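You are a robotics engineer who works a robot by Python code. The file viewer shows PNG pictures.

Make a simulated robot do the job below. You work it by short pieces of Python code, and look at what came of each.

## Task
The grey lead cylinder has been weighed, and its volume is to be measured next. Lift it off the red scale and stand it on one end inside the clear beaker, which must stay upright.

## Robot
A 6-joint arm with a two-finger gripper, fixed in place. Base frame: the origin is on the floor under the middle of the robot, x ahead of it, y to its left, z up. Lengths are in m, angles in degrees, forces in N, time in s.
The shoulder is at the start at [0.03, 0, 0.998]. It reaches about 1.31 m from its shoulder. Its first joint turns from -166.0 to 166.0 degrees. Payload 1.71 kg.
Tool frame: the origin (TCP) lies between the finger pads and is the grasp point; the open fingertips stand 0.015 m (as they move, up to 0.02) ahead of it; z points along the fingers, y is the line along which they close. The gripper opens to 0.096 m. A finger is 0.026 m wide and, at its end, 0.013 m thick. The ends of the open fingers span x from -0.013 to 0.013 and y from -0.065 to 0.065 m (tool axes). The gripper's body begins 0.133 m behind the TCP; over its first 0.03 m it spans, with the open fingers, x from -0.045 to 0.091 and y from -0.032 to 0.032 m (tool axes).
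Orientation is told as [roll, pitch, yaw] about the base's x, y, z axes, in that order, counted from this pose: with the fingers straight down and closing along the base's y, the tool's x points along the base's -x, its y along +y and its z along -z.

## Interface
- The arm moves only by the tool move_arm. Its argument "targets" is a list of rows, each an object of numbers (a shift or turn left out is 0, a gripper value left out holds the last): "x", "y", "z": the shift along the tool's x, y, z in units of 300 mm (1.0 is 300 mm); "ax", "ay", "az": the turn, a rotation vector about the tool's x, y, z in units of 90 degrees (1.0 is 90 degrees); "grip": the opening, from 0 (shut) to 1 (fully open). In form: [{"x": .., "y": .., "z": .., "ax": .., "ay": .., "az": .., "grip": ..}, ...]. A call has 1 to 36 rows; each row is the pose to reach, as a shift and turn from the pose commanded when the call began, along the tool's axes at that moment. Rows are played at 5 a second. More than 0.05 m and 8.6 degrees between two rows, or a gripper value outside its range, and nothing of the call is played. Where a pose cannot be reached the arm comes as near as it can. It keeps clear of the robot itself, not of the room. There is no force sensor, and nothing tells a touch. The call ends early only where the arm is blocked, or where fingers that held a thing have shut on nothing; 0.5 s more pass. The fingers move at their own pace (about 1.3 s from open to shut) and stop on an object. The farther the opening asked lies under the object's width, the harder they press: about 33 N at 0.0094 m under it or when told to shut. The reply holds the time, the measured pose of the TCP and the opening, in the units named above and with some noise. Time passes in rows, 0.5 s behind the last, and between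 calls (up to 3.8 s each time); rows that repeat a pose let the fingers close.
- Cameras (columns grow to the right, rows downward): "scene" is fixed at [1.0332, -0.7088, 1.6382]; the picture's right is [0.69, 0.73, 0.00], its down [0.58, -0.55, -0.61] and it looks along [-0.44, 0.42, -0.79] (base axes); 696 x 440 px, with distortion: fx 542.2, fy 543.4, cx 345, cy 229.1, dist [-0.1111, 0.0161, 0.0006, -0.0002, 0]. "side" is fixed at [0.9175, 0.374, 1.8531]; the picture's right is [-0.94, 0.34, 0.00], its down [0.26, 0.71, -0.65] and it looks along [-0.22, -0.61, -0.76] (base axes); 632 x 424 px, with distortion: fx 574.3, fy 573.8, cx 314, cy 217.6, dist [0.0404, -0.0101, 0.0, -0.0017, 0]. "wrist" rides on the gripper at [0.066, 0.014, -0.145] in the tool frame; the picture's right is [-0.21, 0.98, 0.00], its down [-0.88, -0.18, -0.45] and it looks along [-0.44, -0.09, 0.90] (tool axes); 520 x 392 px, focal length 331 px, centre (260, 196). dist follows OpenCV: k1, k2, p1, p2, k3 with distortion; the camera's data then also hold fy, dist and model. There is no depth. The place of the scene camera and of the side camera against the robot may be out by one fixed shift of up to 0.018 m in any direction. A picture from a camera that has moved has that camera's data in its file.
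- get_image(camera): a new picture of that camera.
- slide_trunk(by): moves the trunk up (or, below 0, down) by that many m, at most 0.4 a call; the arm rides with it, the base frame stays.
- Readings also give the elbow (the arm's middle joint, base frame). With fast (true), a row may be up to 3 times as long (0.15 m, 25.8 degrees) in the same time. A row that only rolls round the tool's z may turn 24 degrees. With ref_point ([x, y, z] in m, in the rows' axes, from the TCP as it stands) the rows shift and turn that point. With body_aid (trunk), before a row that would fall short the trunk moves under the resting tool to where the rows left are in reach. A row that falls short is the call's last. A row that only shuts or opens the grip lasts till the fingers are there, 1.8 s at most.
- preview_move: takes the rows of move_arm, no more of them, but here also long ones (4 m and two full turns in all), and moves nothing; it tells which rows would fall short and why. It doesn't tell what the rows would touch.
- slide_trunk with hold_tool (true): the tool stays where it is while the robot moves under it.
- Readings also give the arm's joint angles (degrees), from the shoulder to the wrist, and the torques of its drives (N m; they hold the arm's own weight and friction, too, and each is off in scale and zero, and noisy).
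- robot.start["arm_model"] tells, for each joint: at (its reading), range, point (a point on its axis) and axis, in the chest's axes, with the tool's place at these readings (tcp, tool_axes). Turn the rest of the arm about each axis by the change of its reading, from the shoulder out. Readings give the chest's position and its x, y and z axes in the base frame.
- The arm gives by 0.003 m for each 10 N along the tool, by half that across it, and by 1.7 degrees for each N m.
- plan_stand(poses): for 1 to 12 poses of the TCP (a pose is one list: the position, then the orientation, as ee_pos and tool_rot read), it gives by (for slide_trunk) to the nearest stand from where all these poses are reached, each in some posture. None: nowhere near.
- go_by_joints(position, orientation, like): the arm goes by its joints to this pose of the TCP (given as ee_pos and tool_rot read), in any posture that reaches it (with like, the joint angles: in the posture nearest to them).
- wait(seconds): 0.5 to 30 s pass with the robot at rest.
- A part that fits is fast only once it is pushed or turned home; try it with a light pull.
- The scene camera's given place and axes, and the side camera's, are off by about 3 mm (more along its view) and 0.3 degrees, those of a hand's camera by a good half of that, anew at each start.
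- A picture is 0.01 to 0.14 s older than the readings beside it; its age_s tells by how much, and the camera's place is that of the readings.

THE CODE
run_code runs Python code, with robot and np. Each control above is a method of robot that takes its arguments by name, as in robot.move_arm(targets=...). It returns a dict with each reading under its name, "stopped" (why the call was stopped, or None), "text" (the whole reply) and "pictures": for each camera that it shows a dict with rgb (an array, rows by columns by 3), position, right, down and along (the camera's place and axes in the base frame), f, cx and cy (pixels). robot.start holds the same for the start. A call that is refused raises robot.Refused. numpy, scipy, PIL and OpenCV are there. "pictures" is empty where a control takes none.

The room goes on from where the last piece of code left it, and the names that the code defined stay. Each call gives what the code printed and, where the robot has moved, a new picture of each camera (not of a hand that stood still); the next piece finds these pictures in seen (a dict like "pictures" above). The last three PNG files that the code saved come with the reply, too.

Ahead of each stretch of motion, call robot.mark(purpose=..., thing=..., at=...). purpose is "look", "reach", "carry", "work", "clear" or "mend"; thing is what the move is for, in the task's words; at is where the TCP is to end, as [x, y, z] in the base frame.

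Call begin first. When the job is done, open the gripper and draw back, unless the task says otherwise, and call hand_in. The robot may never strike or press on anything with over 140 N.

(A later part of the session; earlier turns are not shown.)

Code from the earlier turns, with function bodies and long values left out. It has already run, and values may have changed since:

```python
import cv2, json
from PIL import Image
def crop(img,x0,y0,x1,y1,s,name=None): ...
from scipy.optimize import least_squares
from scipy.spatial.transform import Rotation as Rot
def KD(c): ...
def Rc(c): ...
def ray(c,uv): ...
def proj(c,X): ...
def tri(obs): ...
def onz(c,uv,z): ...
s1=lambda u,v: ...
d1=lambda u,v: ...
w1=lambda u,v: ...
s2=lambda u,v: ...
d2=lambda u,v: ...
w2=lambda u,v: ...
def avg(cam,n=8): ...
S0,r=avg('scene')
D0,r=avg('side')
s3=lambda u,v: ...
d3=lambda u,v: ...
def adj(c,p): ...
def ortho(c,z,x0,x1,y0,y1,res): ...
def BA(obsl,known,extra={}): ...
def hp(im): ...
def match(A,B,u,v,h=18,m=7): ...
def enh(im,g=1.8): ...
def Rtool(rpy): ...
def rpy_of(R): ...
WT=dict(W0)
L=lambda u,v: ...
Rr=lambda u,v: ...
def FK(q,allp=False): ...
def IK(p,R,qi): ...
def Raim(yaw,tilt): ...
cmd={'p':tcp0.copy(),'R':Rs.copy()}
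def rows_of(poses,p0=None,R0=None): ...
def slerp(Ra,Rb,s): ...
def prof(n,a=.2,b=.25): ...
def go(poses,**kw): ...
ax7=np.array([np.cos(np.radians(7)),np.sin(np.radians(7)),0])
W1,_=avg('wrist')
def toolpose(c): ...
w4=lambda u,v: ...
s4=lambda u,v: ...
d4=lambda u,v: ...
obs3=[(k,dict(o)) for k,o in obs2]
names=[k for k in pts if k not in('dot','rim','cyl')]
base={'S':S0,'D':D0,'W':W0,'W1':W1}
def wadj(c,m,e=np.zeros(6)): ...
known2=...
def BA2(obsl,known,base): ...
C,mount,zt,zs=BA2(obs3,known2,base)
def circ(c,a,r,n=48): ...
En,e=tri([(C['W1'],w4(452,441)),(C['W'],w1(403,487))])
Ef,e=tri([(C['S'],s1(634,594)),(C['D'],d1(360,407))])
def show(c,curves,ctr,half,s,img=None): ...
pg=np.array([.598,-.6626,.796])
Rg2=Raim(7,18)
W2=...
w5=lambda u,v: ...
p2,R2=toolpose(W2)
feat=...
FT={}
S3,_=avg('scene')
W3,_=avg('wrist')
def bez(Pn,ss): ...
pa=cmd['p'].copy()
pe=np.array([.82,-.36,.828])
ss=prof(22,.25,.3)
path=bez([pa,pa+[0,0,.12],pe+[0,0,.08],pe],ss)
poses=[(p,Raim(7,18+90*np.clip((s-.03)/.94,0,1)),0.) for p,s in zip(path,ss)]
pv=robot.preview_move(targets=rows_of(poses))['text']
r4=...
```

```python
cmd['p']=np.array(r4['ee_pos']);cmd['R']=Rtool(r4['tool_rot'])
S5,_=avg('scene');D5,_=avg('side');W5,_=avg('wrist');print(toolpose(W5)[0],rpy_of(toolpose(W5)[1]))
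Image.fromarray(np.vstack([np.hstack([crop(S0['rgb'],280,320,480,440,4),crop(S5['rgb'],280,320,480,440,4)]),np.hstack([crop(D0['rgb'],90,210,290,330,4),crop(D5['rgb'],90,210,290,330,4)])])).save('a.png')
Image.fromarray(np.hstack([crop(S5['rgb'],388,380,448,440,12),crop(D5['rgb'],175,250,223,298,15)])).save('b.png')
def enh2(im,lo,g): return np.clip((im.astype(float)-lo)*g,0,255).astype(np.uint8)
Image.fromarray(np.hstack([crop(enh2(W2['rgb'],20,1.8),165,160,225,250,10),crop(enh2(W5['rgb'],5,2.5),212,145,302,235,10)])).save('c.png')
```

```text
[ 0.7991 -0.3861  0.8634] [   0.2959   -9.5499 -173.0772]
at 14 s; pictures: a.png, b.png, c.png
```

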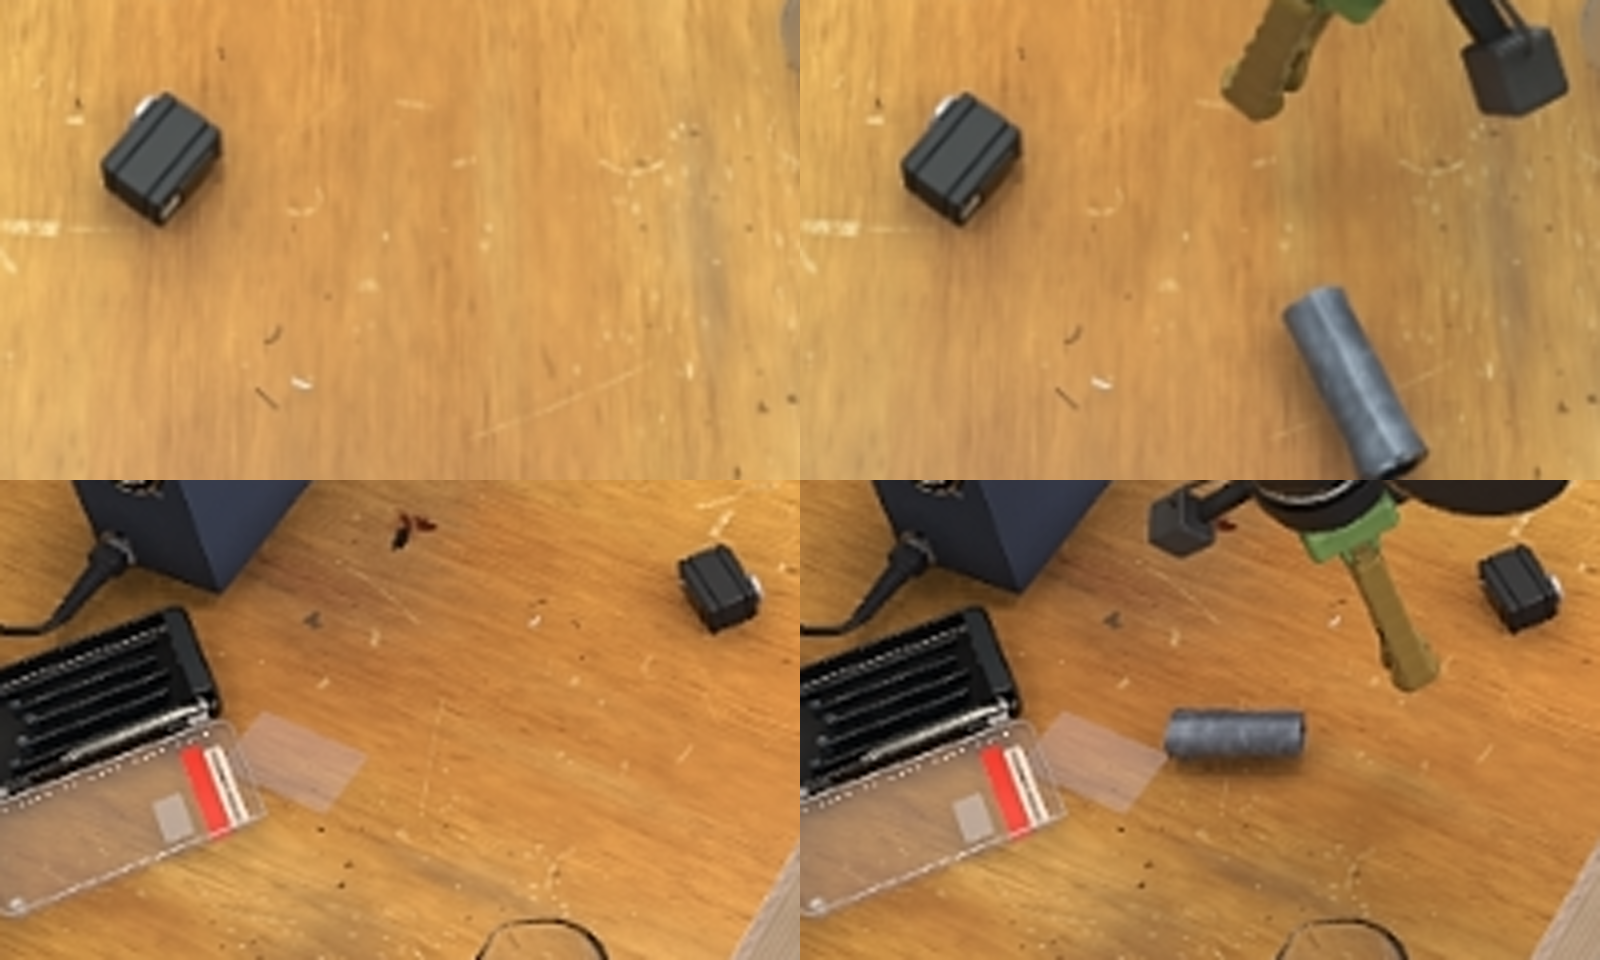

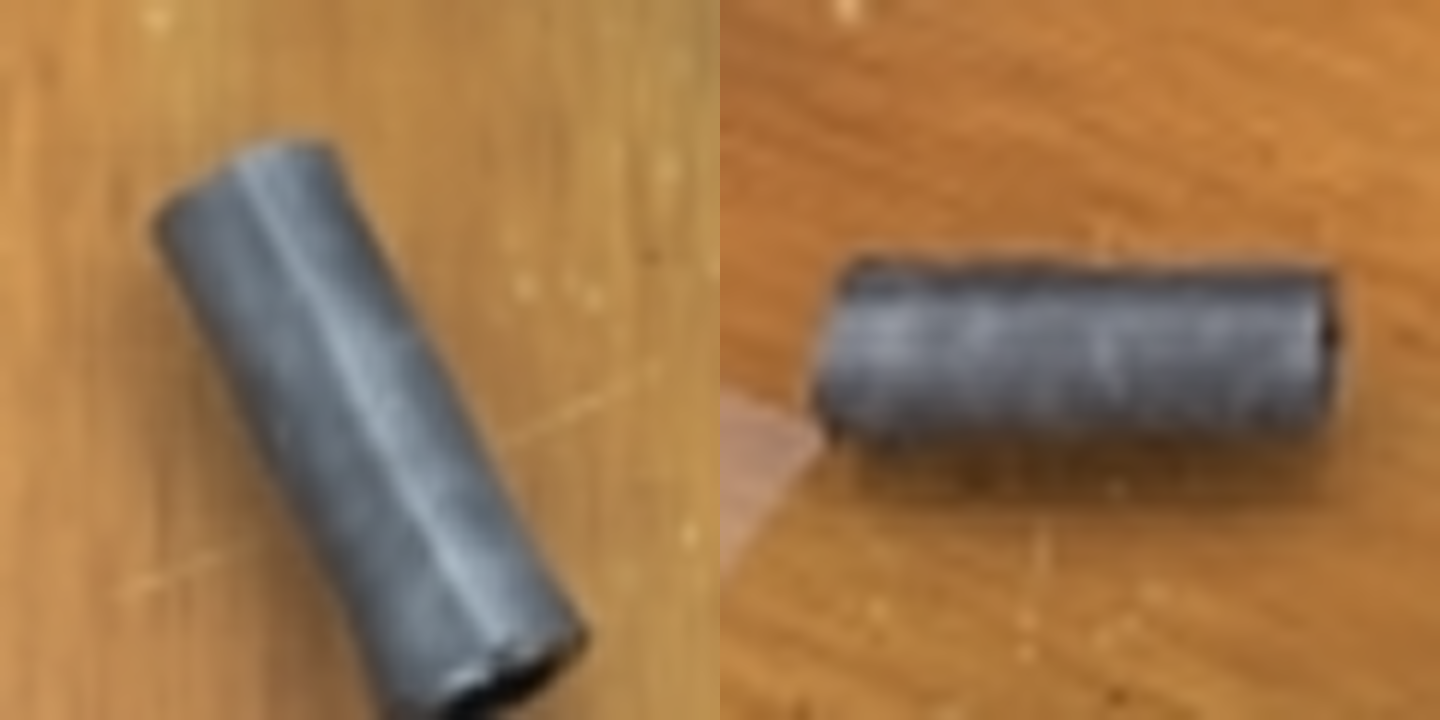

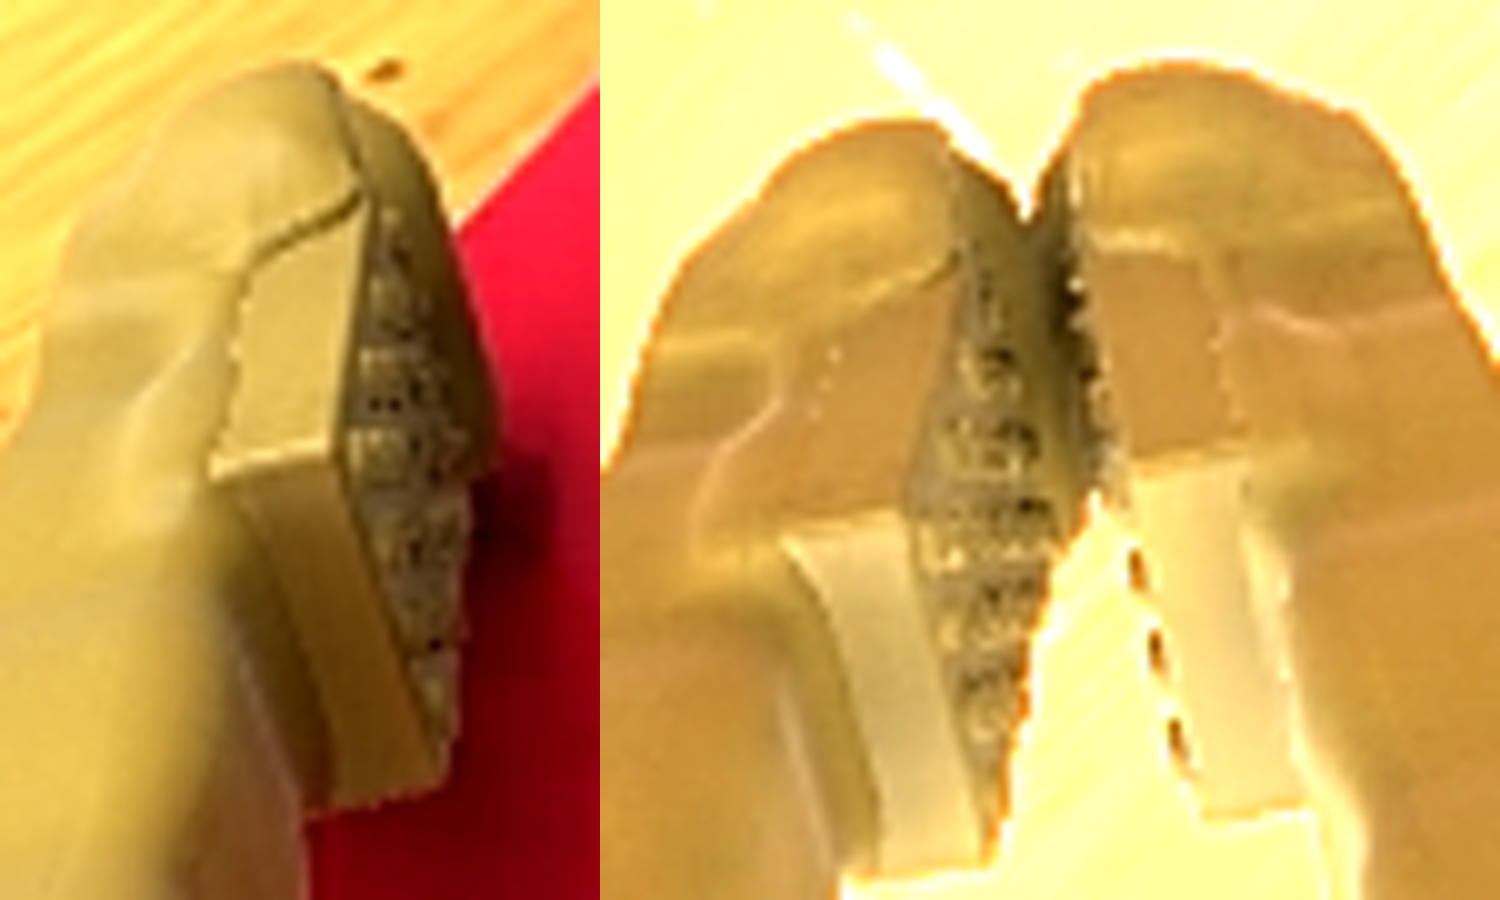

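```python
base['W2']=W2;base['W5']=W5
Cw={n:wadj(base[n],mount) for n in('W2','W5')}
O={n:ortho(C[n],zt,.3,1.1,-.95,-.1,.001) for n in ('S','D','W','W1')};O.update({n:ortho(Cw[n],zt,.3,1.1,-.95,-.1,.001) for n in Cw})
CC={**C,**Cw};H={n:hp(O[n]) for n in O}
obs4=[o for o in obs3 if not(o[0]=='table' and 'W1' in o[1])]
for (u,v) in [(400,385),(460,360),(447,512),(505,470),(630,555),(575,465),(570,500),(505,515),(410,630),(352,575),(150,195)]:
    ref='S' if (u,v) not in[(410,630),(352,575)] else 'D'
    o={ref:proj(C[ref],[.3+v*.001,-.95+u*.001,zt])[0]}
    for n in H:
        if n==ref:continue
        d,q=match(H[ref],H[n],u,v,h=15,m=6)
        if q>.75:o[n]=proj(CC[n],[.3+(v+d[1])*.001,-.95+(u+d[0])*.001,zt])[0];print(u,v,n,d,round(q,2))
    if len(o)>1:obs4.append(('table',o))
obs4[names.index('cornerC')][1]['W2']=np.array([295.3,95.2])
C,mount,zt,zs=BA2(obs4,known2,base)
s6=lambda u,v:np.array([388+u/12,380+v/12]);d6=lambda u,v:np.array([175+(u-720)/15,250+v/15])
En,e=tri([(C['S'],s6(247,187)),(C['D'],d6(1326,350))]);print(En,e)
Ef,e=tri([(C['S'],s6(490,680)),(C['D'],d6(838,350))]);print(Ef,e,np.linalg.norm(Ef-En),np.degrees(np.arctan2(*(Ef-En)[[1,0]])))
cv=[circ(En,Ef-En,.014),circ(Ef,Ef-En,.014)];m=(En+Ef)/2
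Image.fromarray(np.hstack([show(C['S'],cv,m,30,9,S5['rgb']),show(C['D'],cv,m,30,9,D5['rgb']),show(C['W5'],cv,En,45,6)])).save('a.png')
print(tri([(C['S'],s2(455,295)),(C['D'],d2(385,342)),(C['W'],w2(665,720))]))
```

```text
400 385 D [ 0.2677 -0.1997] 0.96
400 385 W [ 0.1106 -0.7471] 0.99
400 385 W2 [ 0.3725 -0.9316] 0.98
400 385 W5 [1.0064 1.4754] 0.98
460 360 D [-0.0506  0.0676] 0.94
460 360 W [ 0.2139 -0.6887] 0.96
460 360 W1 [ 0.5339 -1.0492] 0.93
460 360 W2 [ 0.6952 -0.2572] 0.94
447 512 D [-0.748   0.1094] 0.83
447 512 W [-0.1204  0.9416] 0.82
447 512 W1 [ 1.1513 -0.2507] 0.82
447 512 W2 [ 0.9415 -0.1127] 0.78
447 512 W5 [0.3824 1.061 ] 0.94
505 470 D [ 0.0636 -0.1128] 0.95
505 470 W [ 0.2562 -0.786 ] 0.91
505 470 W5 [0.889  1.1231] 0.96
630 555 D [-0.0201  0.0275] 0.96
630 555 W1 [-0.2865 -2.8586] 0.92
575 465 D [-0.0743  0.029 ] 0.98
575 465 W1 [ 0.012 -2.111] 0.98
570 500 D [0.0014 0.0019] 0.98
570 500 W1 [-0.0086 -2.0941] 0.97
570 500 W2 [-0.1934 -1.3243] 0.97
570 500 W5 [0.7965 1.0605] 0.92
505 515 D [ 0.1346 -0.1914] 0.98
505 515 W [ 0.2122 -0.8096] 0.99
505 515 W1 [ 0.1945 -2.3517] 0.98
505 515 W2 [ 0.0944 -1.5341] 0.99
505 515 W5 [0.934  1.0861] 0.99
410 630 W [-0.1494  0.3148] 0.97
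410 630 W1 [ 0.3235 -2.4289] 0.9
410 630 W2 [-0.4198 -1.8707] 0.95
352 575 W [-0.4863  0.246 ] 0.97
352 575 W1 [ 0.2437 -1.9539] 0.98
352 575 W2 [-0.1738 -1.5749] 0.98
150 195 D [ 0.8611 -0.1284] 0.87
150 195 W [ 0.3688 -0.0722] 0.87
shift [-0.0061  0.0007  0.0099] 
S [-0.0008 -0.0025  0.0013 -0.0022  0.0037  0.0024] 
D [ 0.0006  0.0025 -0.0008  0.0034  0.0009 -0.0014] 
W [ 0.0008 -0.0013  0.0015  0.006   0.0002 -0.0005] 
z [0.7597 0.7766] [0.0005 0.0005] rms 0.4849812614369064 2.394910438737412
[[-0.0001 -0.0571  0.0145]
 [-0.0001  0.0572  0.0145]
 [-0.0449 -0.0142 -0.1323]
 [-0.0445  0.0138 -0.1321]
 [ 0.0083  0.0167 -0.1251]
 [ 0.0085 -0.018  -0.1248]
 [-0.0002  0.0361  0.0087]
 [ 0.0001 -0.0369  0.0082]]
[ 0.8612 -0.4161  0.7757] [array([-0.1, -0.1]), array([-0.1,  0.1])]
[ 0.9306 -0.4422  0.775 ] [array([0.1, 0. ]), array([0., 0.])] 0.07411306933308019 -20.630798019923503
(array([ 0.8821, -0.2068,  0.8531]), [array([ 0.4, -0.4]), array([0.1, 0. ]), array([-0.8, -0.2])])
at 14 s; pictures: a.png
```

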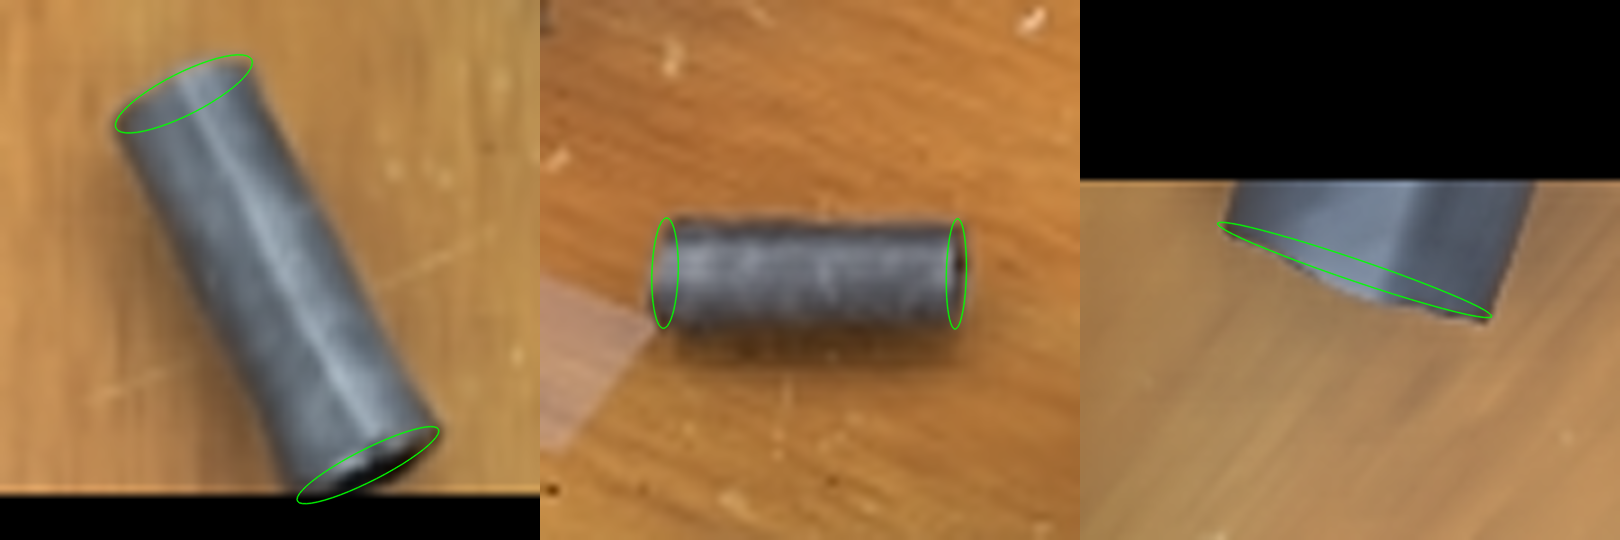

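```python
yaw=-20.6;axv=np.array([np.cos(np.radians(yaw)),np.sin(np.radians(yaw)),0]);Z=np.array([0,0,1.])
TH=21
Rg=Raim(yaw,TH)
Bg=np.r_[(En+.02*axv)[:2],zt+.0155];pg=Bg-.008*Rg[:,2]
ppre=pg-.04*axv+.02*Z
pa,Ra=cmd['p'].copy(),cmd['R'].copy();ss=prof(14,.2,.3)
poses=[(pa+(ppre-pa)*s,slerp(Ra,Rg,s),min(.52,.1*(i+1))) for i,s in enumerate(ss)]
print(pg,ppre)
pv=robot.preview_move(targets=rows_of(poses+[(pg,Rg,.5),(pg+.03*axv+.04*Z,Raim(yaw,TH+45),.5),(pg+.08*axv+.045*Z,Raim(yaw,TH+90),.5)]))['text'];print(pv)
if 'every row' in robot.preview_move(targets=rows_of(poses))['text']:
    robot.mark(purpose='mend',thing='grey lead cylinder',at=[float(v) for v in pg])
    r6=go(poses)
    S6,_=avg('scene');D6,_=avg('side');W6,_=avg('wrist');print(toolpose(W6)[0])
    crop(W6['rgb'],140,70,400,290,4,'a.png')
```

```text
[ 0.873  -0.4205  0.7781] [ 0.8355 -0.4064  0.7981]
rows 17 max step 0.0502 45.0
would fall short: row 17 (row 17: joint 6 at its end (1 is at the shoulder); short by 0.021 m and 19.0 degrees; no clear posture reaches the last pose from here; with body_aid the robot looks for a place from which the rows are in reach)
rows 14 max step 0.0073 7.84
rows 14 max step 0.0073 7.84
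time: 16.9
ee_pos: [0.8346, -0.4037, 0.797]
tool_rot: [-0.3, 69.0, 158.7]
gripper_width: 0.0498
joint angles: [29.3, 49.2, 0.0, 157.5, 22.2, 21.8, 156.7]
joint torques: [0.36, -43.22, -0.04, -8.95, 0.25, -1.13, 0.01]
elbow: [0.3625, -0.1866, 1.3248]
joints allow a turn about the tool's z of: [10.0, -330.0]
trunk travel left (down, up): [-0.165, 0.225]
chest position: [0.0159, -0.0009, 0.9976]
chest axes: [[0.9999, 0.0, -0.0159], [0.0, 1.0, 0.0001], [0.0159, -0.0001, 0.9999]] 
stopped: None 
err [-0.0009  0.0027 -0.0011] [ 0.1004 -0.0384 -0.4199]
[ 0.8344 -0.4023  0.7984]
at 17 s; pictures: scene, wrist, side, a.png
```

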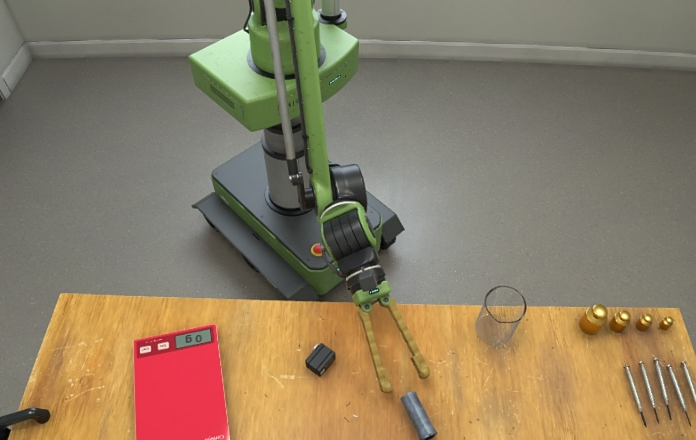

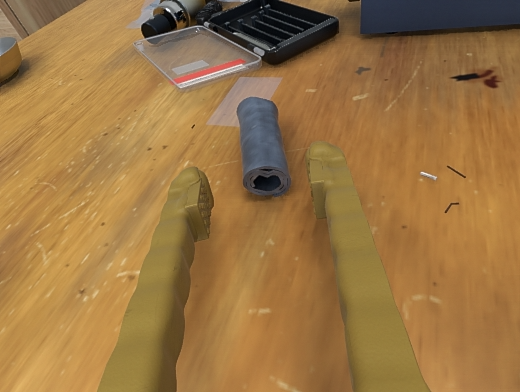

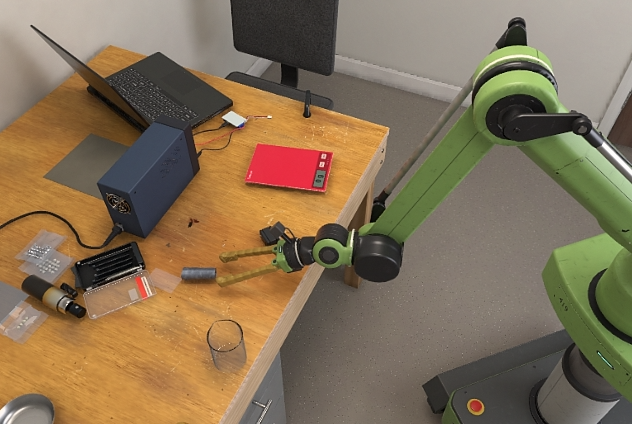

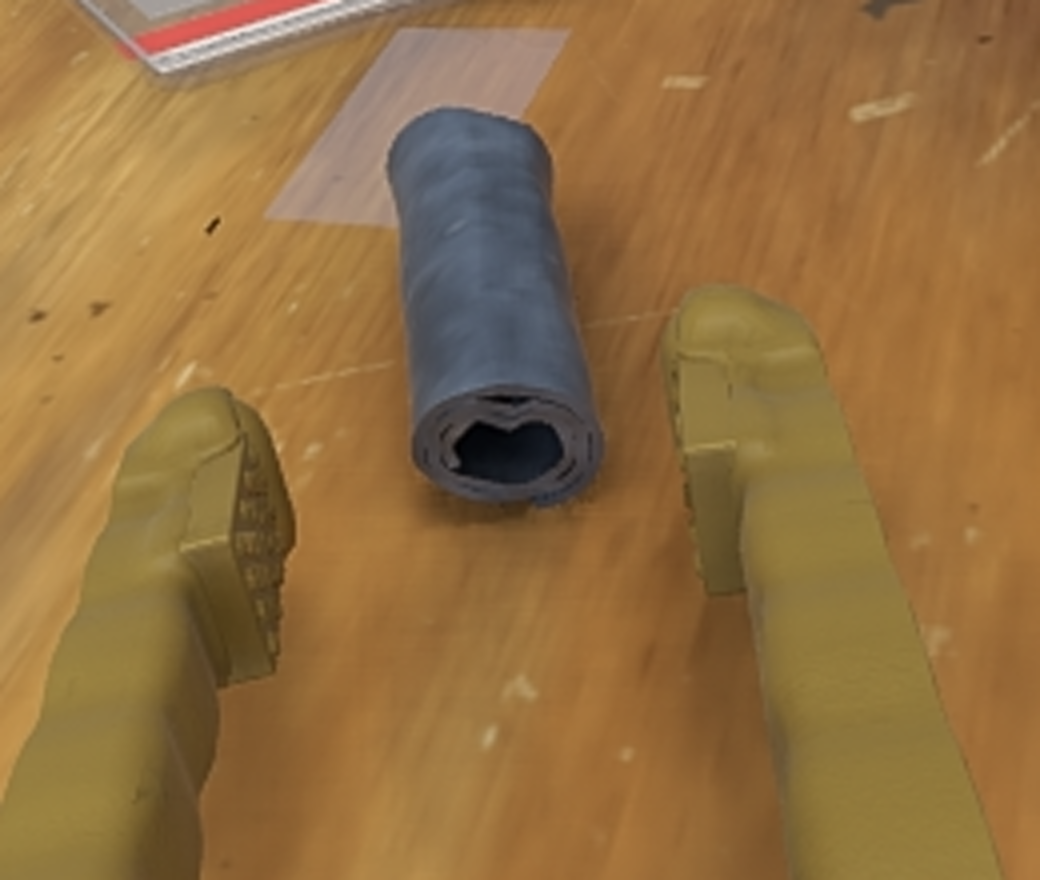

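```python
def addview(name,cam,plist,thr=.8):
    base[name]=cam;cw=wadj(cam,mount);Hn=hp(ortho(cw,zt,.3,1.1,-.95,-.1,.001))
    Hs={n:hp(ortho(C[n],zt,.3,1.1,-.95,-.1,.001)) for n in 'SD'}
    for (u,v,ref) in plist:
        o={ref:proj(C[ref],[.3+v*.001,-.95+u*.001,zt])[0]}
        d,q=match(Hs[ref],Hn,u,v,h=13,m=6);print(u,v,d,round(q,2))
        if q>thr:
            o[name]=proj(cw,[.3+(v+d[1])*.001,-.95+(u+d[0])*.001,zt])[0]
            if ref=='S':
                d,q=match(Hs['S'],Hs['D'],u,v,h=13,m=4)
                if q>thr:o['D']=proj(C['D'],[.3+(v+d[1])*.001,-.95+(u+d[0])*.001,zt])[0]
            obs4.append(('table',o))
addview('W6',W6,[(447,512,'S'),(410,630,'D'),(352,575,'D'),(570,500,'S'),(540,505,'S'),(630,555,'S'),(555,665,'S'),(585,660,'S'),(430,612,'D'),(565,630,'S'),(660,640,'S')])
C,mount,zt,zs=BA2(obs4,known2,base)
w7=lambda u,v:np.array([140+u/4,70+v/4])
En,e=tri([(C['S'],s6(247,187)),(C['D'],d6(1326,350)),(C['W6'],w7(508,445))]);print(En,e)
Ef,e=tri([(C['S'],s6(490,680)),(C['D'],d6(838,350)),(C['W6'],w7(470,170))]);print(Ef,e,np.linalg.norm(Ef-En),np.degrees(np.arctan2(*(Ef-En)[[1,0]])))
p6,R6=toolpose(C['W6']);print('tool by adjusted cam',p6,rpy_of(R6),R6.T@(En-p6),R6.T@(Ef-p6))
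def rect(c,o,u,v,half=.02,res=.00008):
    s=np.arange(-half,half,res);V,U=np.meshgrid(s,s,indexing='ij')
    uv=proj(c,o+np.outer(U.ravel(),u)+np.outer(V.ravel(),v)).reshape(U.shape+(2,)).astype(np.float32)-.5
    im=cv2.remap(c['rgb'],uv[...,0],uv[...,1],cv2.INTER_CUBIC).copy()
    for k in np.arange(0,2*half,.005):
        for l in np.arange(0,2*half,.005): cv2.circle(im,(int(round(k/res)),int(round(l/res))),1,(0,255,0),-1)
    return im
a=(Ef-En)/np.linalg.norm(Ef-En)
Image.fromarray(np.hstack([rect(C['W6'],En,np.cross(a,Z),-Z),rect(C['W2'],np.array([.5683,-.6663,.7888]),np.cross(ax7,Z),-Z),rect(C['W1'],np.array([.5683,-.6663,.7888]),np.cross(ax7,Z),-Z)])).save('a.png')
```

```text
447 512 [-1.3617  1.0871] 0.83
410 630 [-0.3429  0.7543] 0.95
352 575 [-0.6305  0.6954] 0.98
570 500 [ 0.7404 -0.2161] 0.93
540 505 None 0
630 555 [1.7301 0.436 ] 0.58
555 665 [ 3.4642 -4.3546] 0.44
585 660 [0.9    0.1041] 0.99
430 612 [-0.1866  0.7159] 0.97
565 630 [0.8177 0.1131] 0.88
660 640 [1.258  0.1241] 0.99
shift [-0.0068  0.0011  0.0099] 
S [-0.0008 -0.0024  0.0014 -0.0023  0.003   0.0028] 
D [ 0.0005  0.0026 -0.0009  0.0033  0.0007 -0.0009] 
W [ 0.0009 -0.0012  0.0018  0.0061  0.0001 -0.0004] 
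z [0.7597 0.7766] [0.0004 0.0005] rms 0.4800151928752549 2.4440700355437883
[[-0.0001 -0.0571  0.0146]
 [-0.0001  0.0571  0.0146]
 [-0.0448 -0.0143 -0.1323]
 [-0.0444  0.0138 -0.132 ]
 [ 0.0083  0.0167 -0.125 ]
 [ 0.0086 -0.018  -0.1247]
 [-0.0002  0.0361  0.0088]
 [ 0.0001 -0.037   0.0082]]
[ 0.861  -0.4161  0.7753] [array([-0.3,  0. ]), array([-0.1,  0.1]), array([-0.6, -0.1])]
[ 0.9304 -0.4421  0.7746] [array([-0.1,  0.2]), array([0.1, 0. ]), array([-0.3, -0.2])] 0.07412773936594004 -20.520074674905448
tool by adjusted cam [ 0.8366 -0.4046  0.7981] [ -0.49    69.2155 158.6173] [-0.0118  0.0021  0.0332] [0.0139 0.0016 0.1028]
at 17 s; pictures: a.png
```

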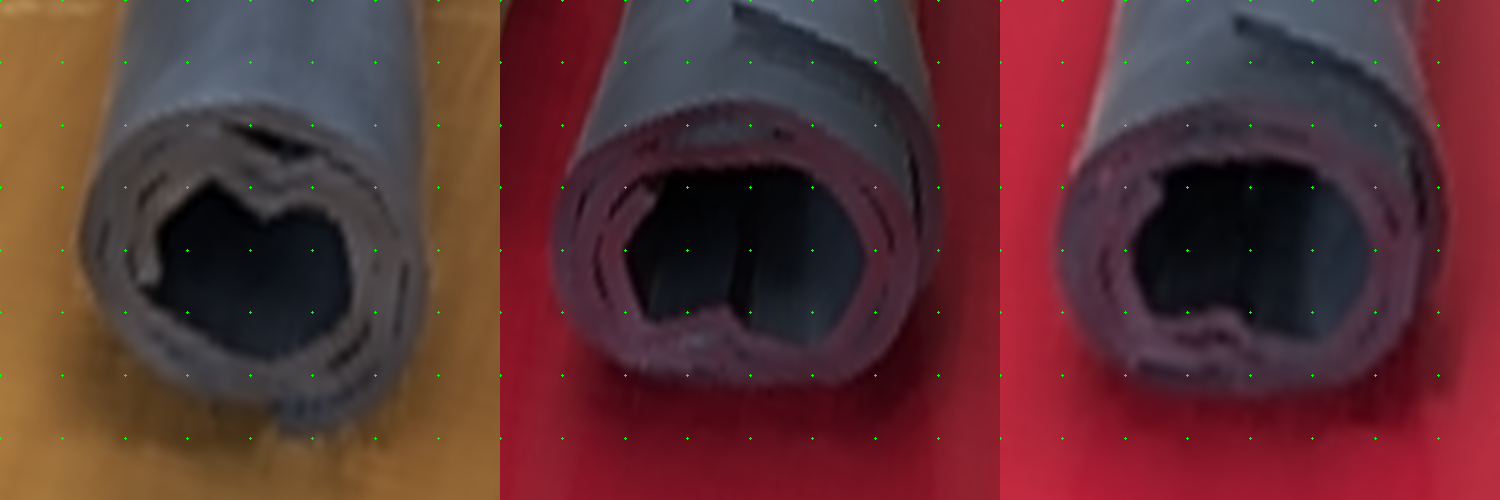

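```python
cmd['p']=np.array([.8355,-.4042,.798]);cmd['R']=Raim(-21.1,21)
yaw=-20.5;axv=np.array([np.cos(np.radians(yaw)),np.sin(np.radians(yaw)),0]);Rg=Raim(yaw,TH)
Bg=np.r_[(En+.024*axv)[:2],.7748];pg=Bg-.008*Rg[:,2]
pa,Ra=cmd['p'].copy(),cmd['R'].copy()
poses=[(pa+(pg-pa)*s,slerp(Ra,Rg,s),.52) for s in prof(7,.25,.5)]+[(pg,Rg,0.)]
robot.mark(purpose='mend',thing='grey lead cylinder',at=[float(v) for v in pg])
r7=go(poses)
S7,_=avg('scene');D7,_=avg('side');W7,_=avg('wrist');print(toolpose(W7)[0])
crop(W7['rgb'],140,70,400,290,4,'a.png');crop(S7['rgb'],360,350,460,440,8,'b.png');
```

```text
rows 8 max step 0.0111 0.14
time: 19.4
ee_pos: [0.8761, -0.4214, 0.7782]
tool_rot: [0.6, 69.2, 160.4]
gripper_width: 0.0278
joint angles: [29.1, 53.5, 0.0, 154.5, 23.3, 21.8, 155.2]
joint torques: [0.81, -45.01, 0.15, -8.22, 0.27, -0.27, 0.01]
elbow: [0.3815, -0.1955, 1.2945]
joints allow a turn about the tool's z of: [10.0, -330.0]
trunk travel left (down, up): [-0.165, 0.225]
chest position: [0.0158, -0.0008, 0.9977]
chest axes: [[0.9999, 0.0, -0.0158], [0.0, 1.0, 0.0], [0.0158, 0.0, 0.9999]] 
stopped: None 
err [-0.0004  0.0005  0.0005] [-0.2696 -0.1145  0.3395]
[ 0.8763 -0.4213  0.7785]
at 19 s; pictures: scene, wrist, side, a.png, b.png
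```

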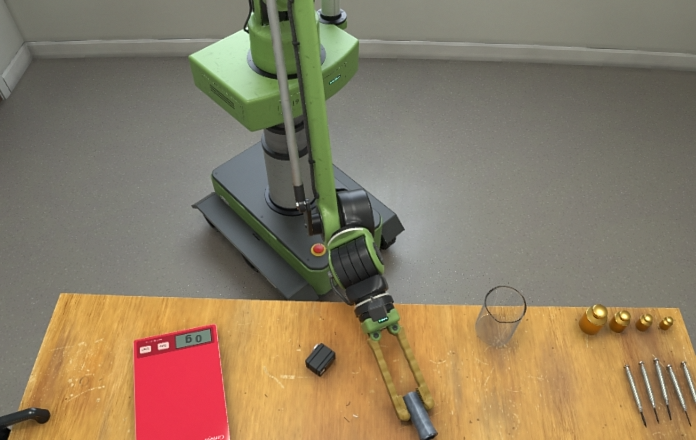

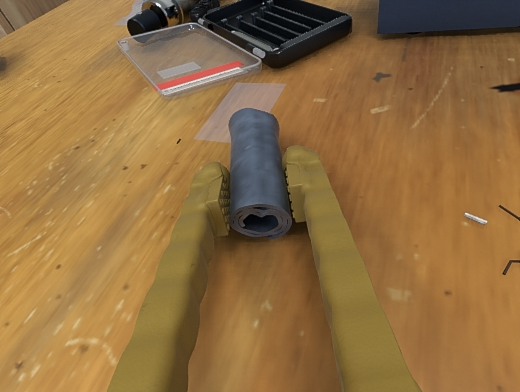

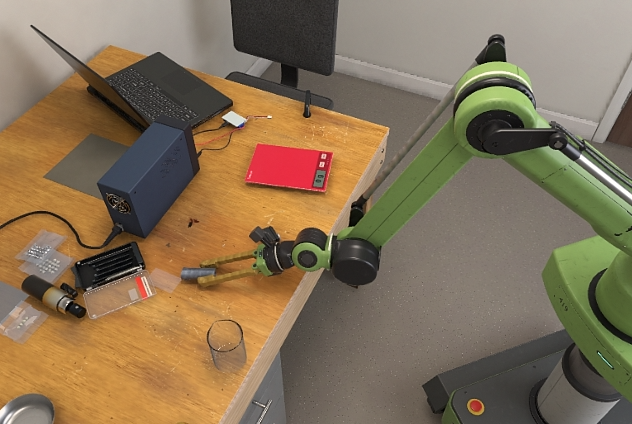

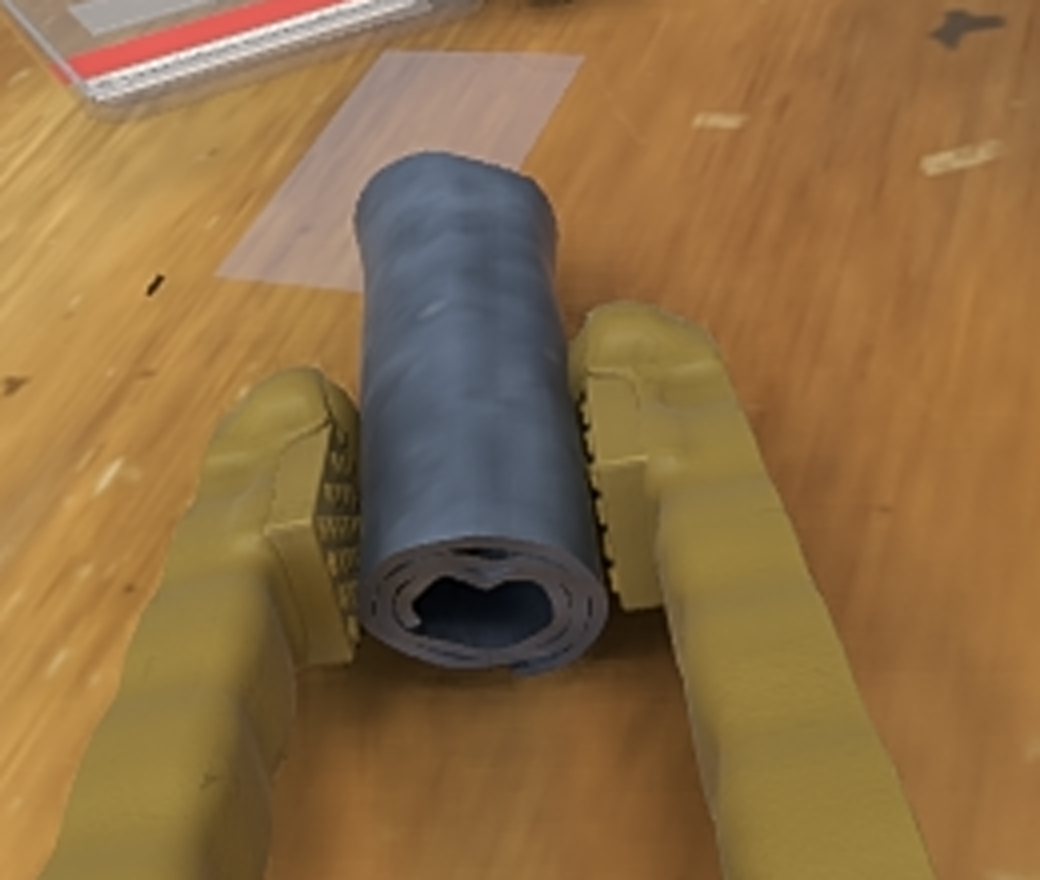

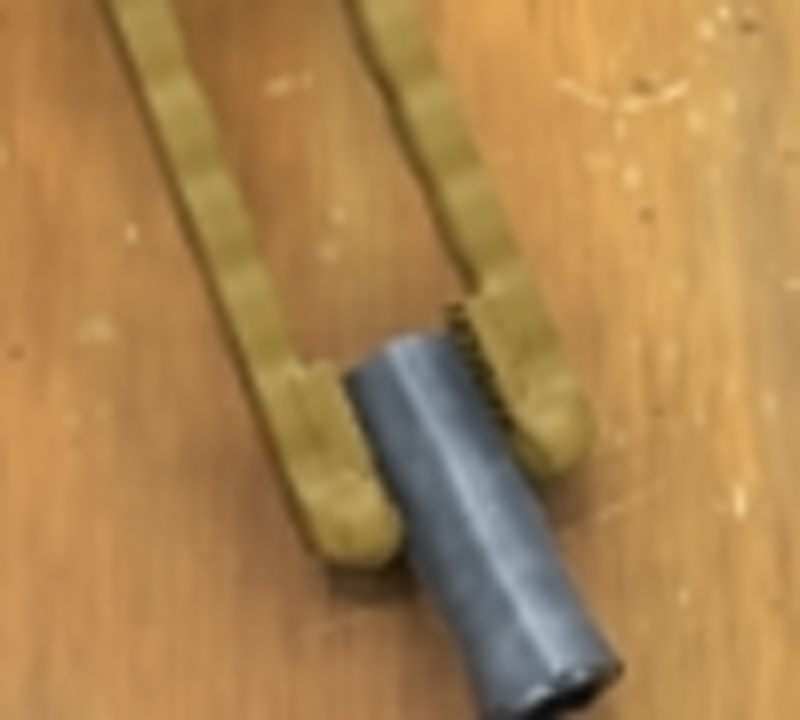

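```python
E0=np.r_[Ef[:2],zt+.0005];Et=Rg.T@(E0-pg);E1=np.array([.880,-.410,zt+.0005])
def raisepose(s,lift=.003):
    R=Raim(yaw+32*s,TH+90*s);E=E0+(E1-E0)*s+Z*lift*min(1,s*8)
    return (E-R@Et,R,0.)
allp=[raisepose(s) for s in np.linspace(0,1,21)[1:]]
pv=robot.preview_move(targets=rows_of(allp))['text'];print(pv)
if 'every row' in pv:
    robot.mark(purpose='mend',thing='grey lead cylinder',at=[float(v) for v in allp[-1][0]])
    r8=go([raisepose(.5*s) for s in prof(10,.3,.3)])
    S8,_=avg('scene');D8,_=avg('side');W8,_=avg('wrist');print(toolpose(W8)[0])
    Image.fromarray(np.hstack([crop(W7['rgb'],170,80,350,290,4),crop(W8['rgb'],170,80,350,290,4)])).save('a.png')
    En_t=Rg.T@(En-pg);Ef_t=Rg.T@(Ef-pg)
    a,b=cmd['p']+cmd['R']@En_t,cmd['p']+cmd['R']@Ef_t;print(a,b)
    cv=[circ(a,b-a,.014),circ(b,b-a,.014)];m=(a+b)/2
    Image.fromarray(np.hstack([show(C['S'],cv,m,35,10,S8['rgb']),show(C['D'],cv,m,35,10,D8['rgb'])])).save('b.png')
```

```text
rows 20 max step 0.0059 4.78
every row is in reach
rows 10 max step 0.0067 6.82
time: 21.9
ee_pos: [0.8768, -0.424, 0.8158]
tool_rot: [-0.2, 24.1, 175.7]
gripper_width: 0.0276
joint angles: [29.8, 47.6, 0.0, 126.8, 11.6, 67.6, 152.2]
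joint torques: [1.49, -50.81, -0.01, -15.47, 0.76, -0.89, -0.03]
elbow: [0.3496, -0.1831, 1.3343]
joints allow a turn about the tool's z of: [20.0, -320.0]
trunk travel left (down, up): [-0.165, 0.225]
chest position: [0.0156, -0.0004, 0.9974]
chest axes: [[0.9999, 0.0, -0.0162], [0.0, 1.0, 0.0002], [0.0162, -0.0002, 0.9999]] 
stopped: None 
err [-0.0001 -0.0002 -0.0005] [ 0.1744 -0.1137  0.2815]
[ 0.8766 -0.4232  0.8165]
[ 0.8635 -0.4227  0.8263] [ 0.9153 -0.4268  0.7734]
at 22 s; pictures: scene, wrist, side, a.png, b.png
```

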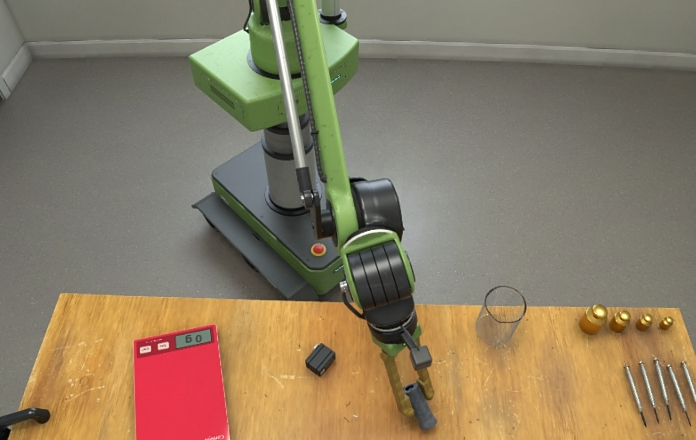

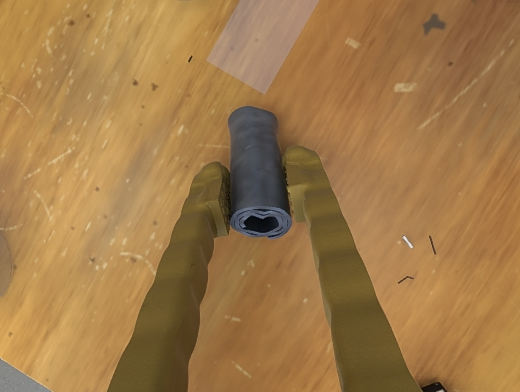

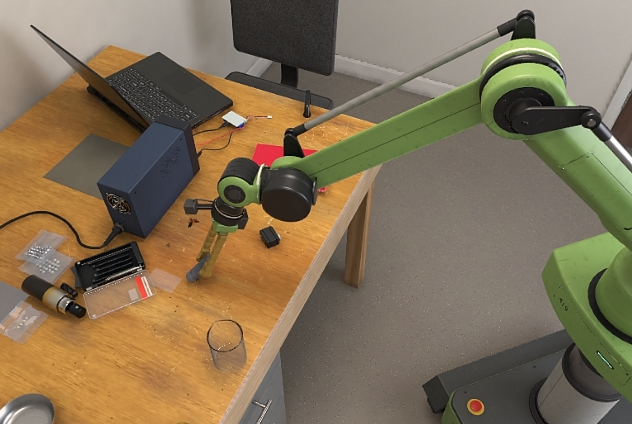

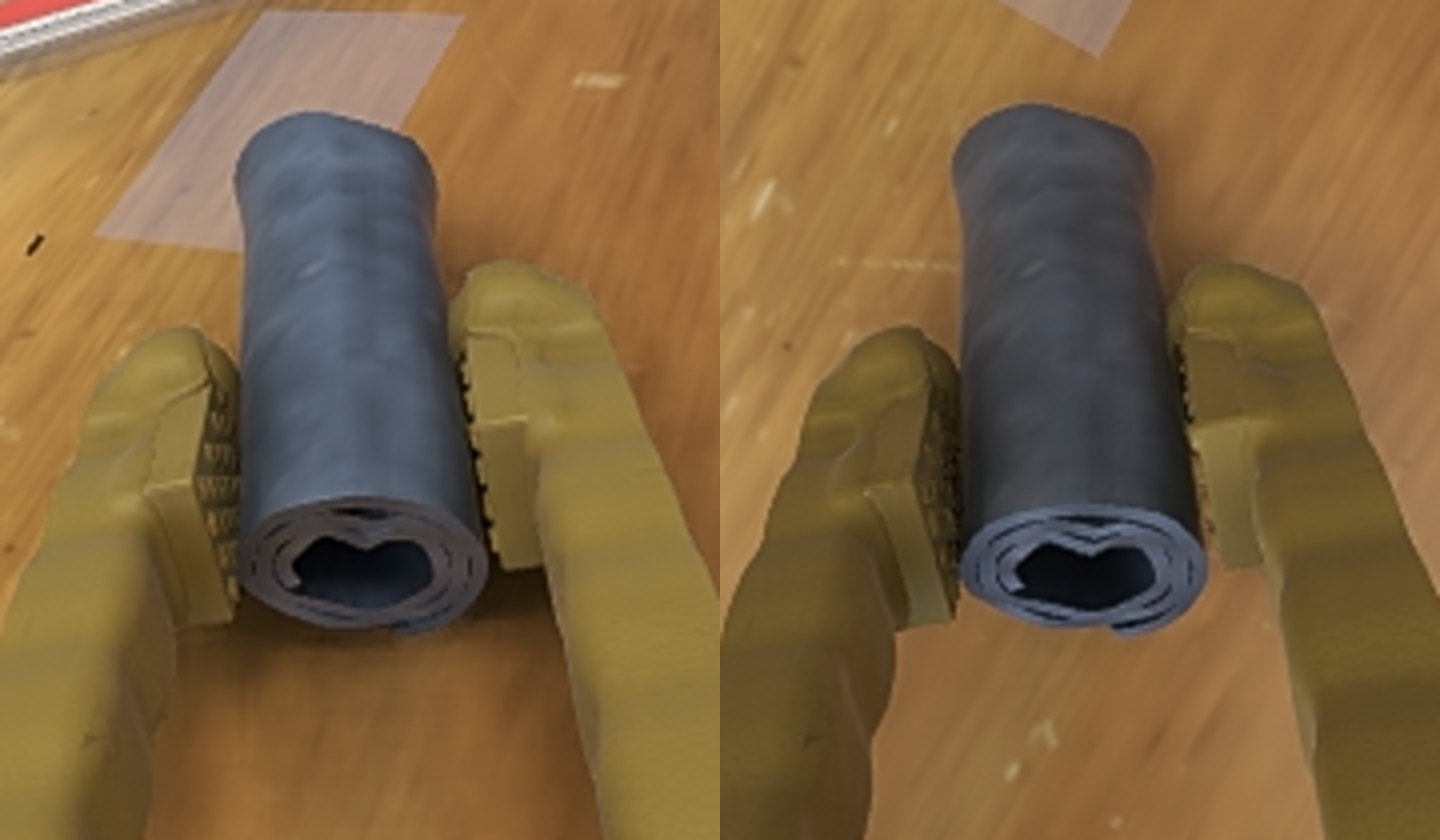

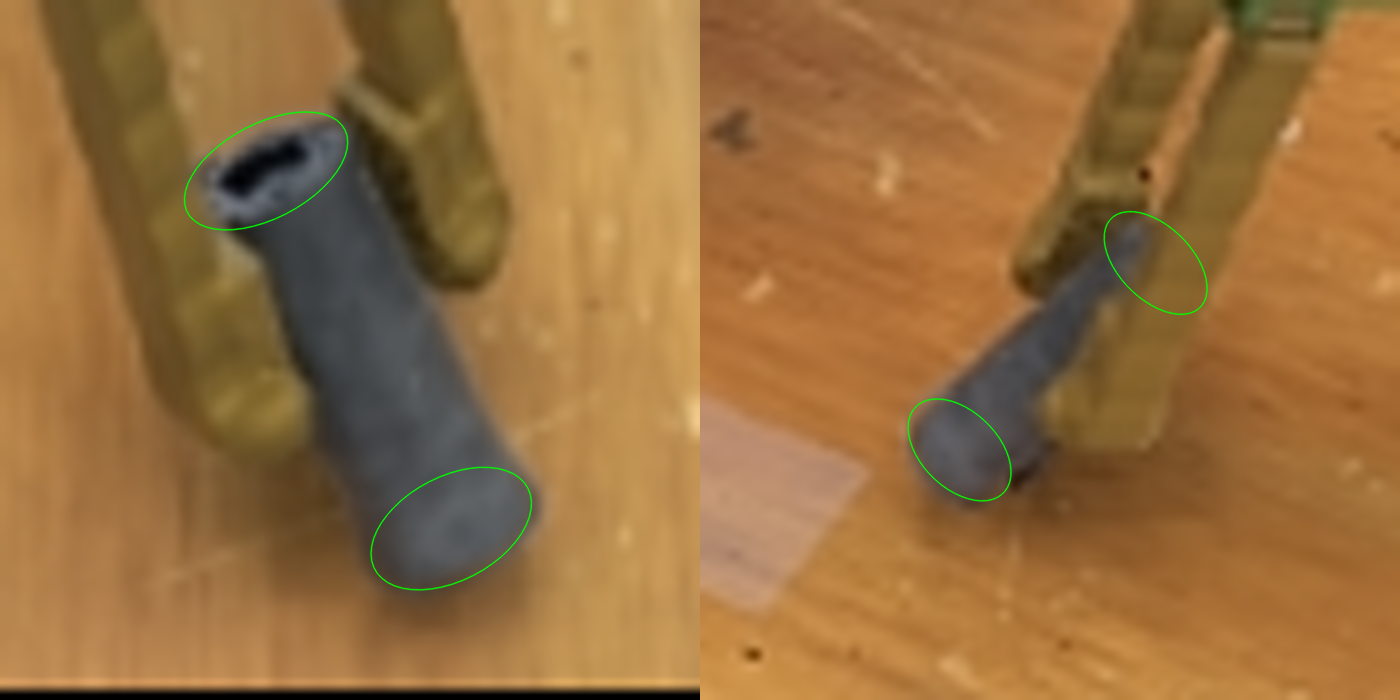

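```python
w8=lambda u,v:np.array([170+u/4,80+v/4])
at=(Ef_t-En_t)/np.linalg.norm(Ef_t-En_t);ut=Rg.T@Z
def onplane(c,uv,p0,n):
    o,d=ray(c,uv);return o+d*((p0-o)@n)/(d@n)
F=[((368,548),En_t,at),((297,583),En_t,at),((398,628),En_t,at),((365,496),En_t,at),((238,563),En_t,at),((488,563),En_t,at),((315,267),En_t+.0105*ut,ut),((312,111),Ef_t,at),((416,140),Ef_t,at)]
F3=np.array([onplane(WT,w8(*uv),p0,n) for uv,p0,n in F]);print(F3, (F3-En_t)@ut,(F3-En_t)@at)
def slip(uvs):
    uvs=np.array([w8(*u) for u in uvs]);Bc=np.array([0,0,.008])
    def f(p): return np.r_[(proj(WT,(F3-Bc)@Rot.from_rotvec(p[3:]).as_matrix().T+Bc+p[:3])-uvs).ravel()]
    s=least_squares(f,np.zeros(6),x_scale=.01);print('shift mm',s.x[:3]*1e3,'turn',np.degrees(s.x[3:]),'rms',np.sqrt(np.mean(s.fun**2)));return s.x
slip([(369,557),(297,590),(397,629),(366,505),(240,569),(488,569),(312,266),(310,103),(413,132)])
```

```text
[[-0.0079 -0.     -0.0147]
 [-0.0116 -0.0091 -0.0133]
 [-0.0228  0.0007 -0.0091]
 [ 0.0002  0.0013 -0.0177]
 [-0.0065 -0.0147 -0.0152]
 [-0.014   0.0129 -0.0124]
 [ 0.0155 -0.0019  0.0178]
 [ 0.0284 -0.0004  0.0509]
 [ 0.0205  0.0136  0.0538]] [ 0.0003 -0.0036 -0.0156  0.0089  0.0017 -0.0062  0.0105  0.0107  0.0023] [-0.      0.      0.      0.     -0.      0.      0.0386  0.0741  0.0741]
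shift mm [-0.0724 -0.1451 -0.2747] turn [0.1664 2.1517 0.3242] rms 0.2496341710607477
at 22 s; pictures: none, as the robot has not moved
```

```python
Bc=np.array([0,0,.008]);Q=Rot.from_rotvec([0,2.2,0],degrees=True).as_matrix()
En_t2=Q@(En_t-Bc)+Bc;Ef_t2=Q@(Ef_t-Bc)+Bc;Et2=Q@(Et-Bc)+Bc
Ea=cmd['p']+cmd['R']@Et2;Eb=np.array([.880,-.410,zt+.004]);print(Ea)
poses=[]
for s in prof(10,.3,.3):
    R=Raim(yaw+16+16*s,TH+45+47.2*s);poses.append((Ea+(Eb-Ea)*s-R@Et2,R,0.))
pv=robot.preview_move(targets=rows_of(poses))['text'];print(pv)
if 'every row' in pv:
    r9=go(poses)
    S9,_=avg('scene');D9,_=avg('side');W9,_=avg('wrist');print(toolpose(W9)[0])
    Image.fromarray(np.hstack([crop(W9['rgb'],170,80,350,290,4),crop(W8['rgb'],170,80,350,290,4)])).save('a.png')
    a,b=cmd['p']+cmd['R']@En_t2,cmd['p']+cmd['R']@Ef_t2;print(a,b)
    cv=[circ(a,b-a,.014),circ(b,b-a,.014)];m=(a+b)/2
    Image.fromarray(np.hstack([show(C['S'],cv,m,35,10,S9['rgb']),show(C['D'],cv,m,35,10,D9['rgb'])])).save('b.png')
```

```text
[ 0.9069 -0.4262  0.7642]
rows 10 max step 0.0046 7.12
every row is in reach
rows 10 max step 0.0046 7.12
time: 25.0
ee_pos: [0.8966, -0.4054, 0.8216]
tool_rot: [0.3, -23.0, -168.4]
gripper_width: 0.0276
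joint angles: [22.1, 70.5, 0.0, 101.9, -13.1, 108.0, 144.2]
joint torques: [0.19, -61.71, 0.29, -18.29, -0.55, 1.04, 0.02]
elbow: [0.4662, -0.1771, 1.1632]
joints allow a turn about the tool's z of: [20.0, -310.0]
trunk travel left (down, up): [-0.165, 0.225]
chest position: [0.0155, -0.0003, 0.9974]
chest axes: [[0.9999, 0.0, -0.0161], [0.0, 1.0, 0.0001], [0.0161, -0.0001, 0.9999]] 
stopped: None 
err [-0.0007  0.001   0.0004] [-0.2303 -0.2512  0.2177]
[ 0.8967 -0.4052  0.8227]
[ 0.8947 -0.407   0.8379] [ 0.8941 -0.4071  0.7637]
at 25 s; pictures: scene, wrist, side, a.png, b.png
```

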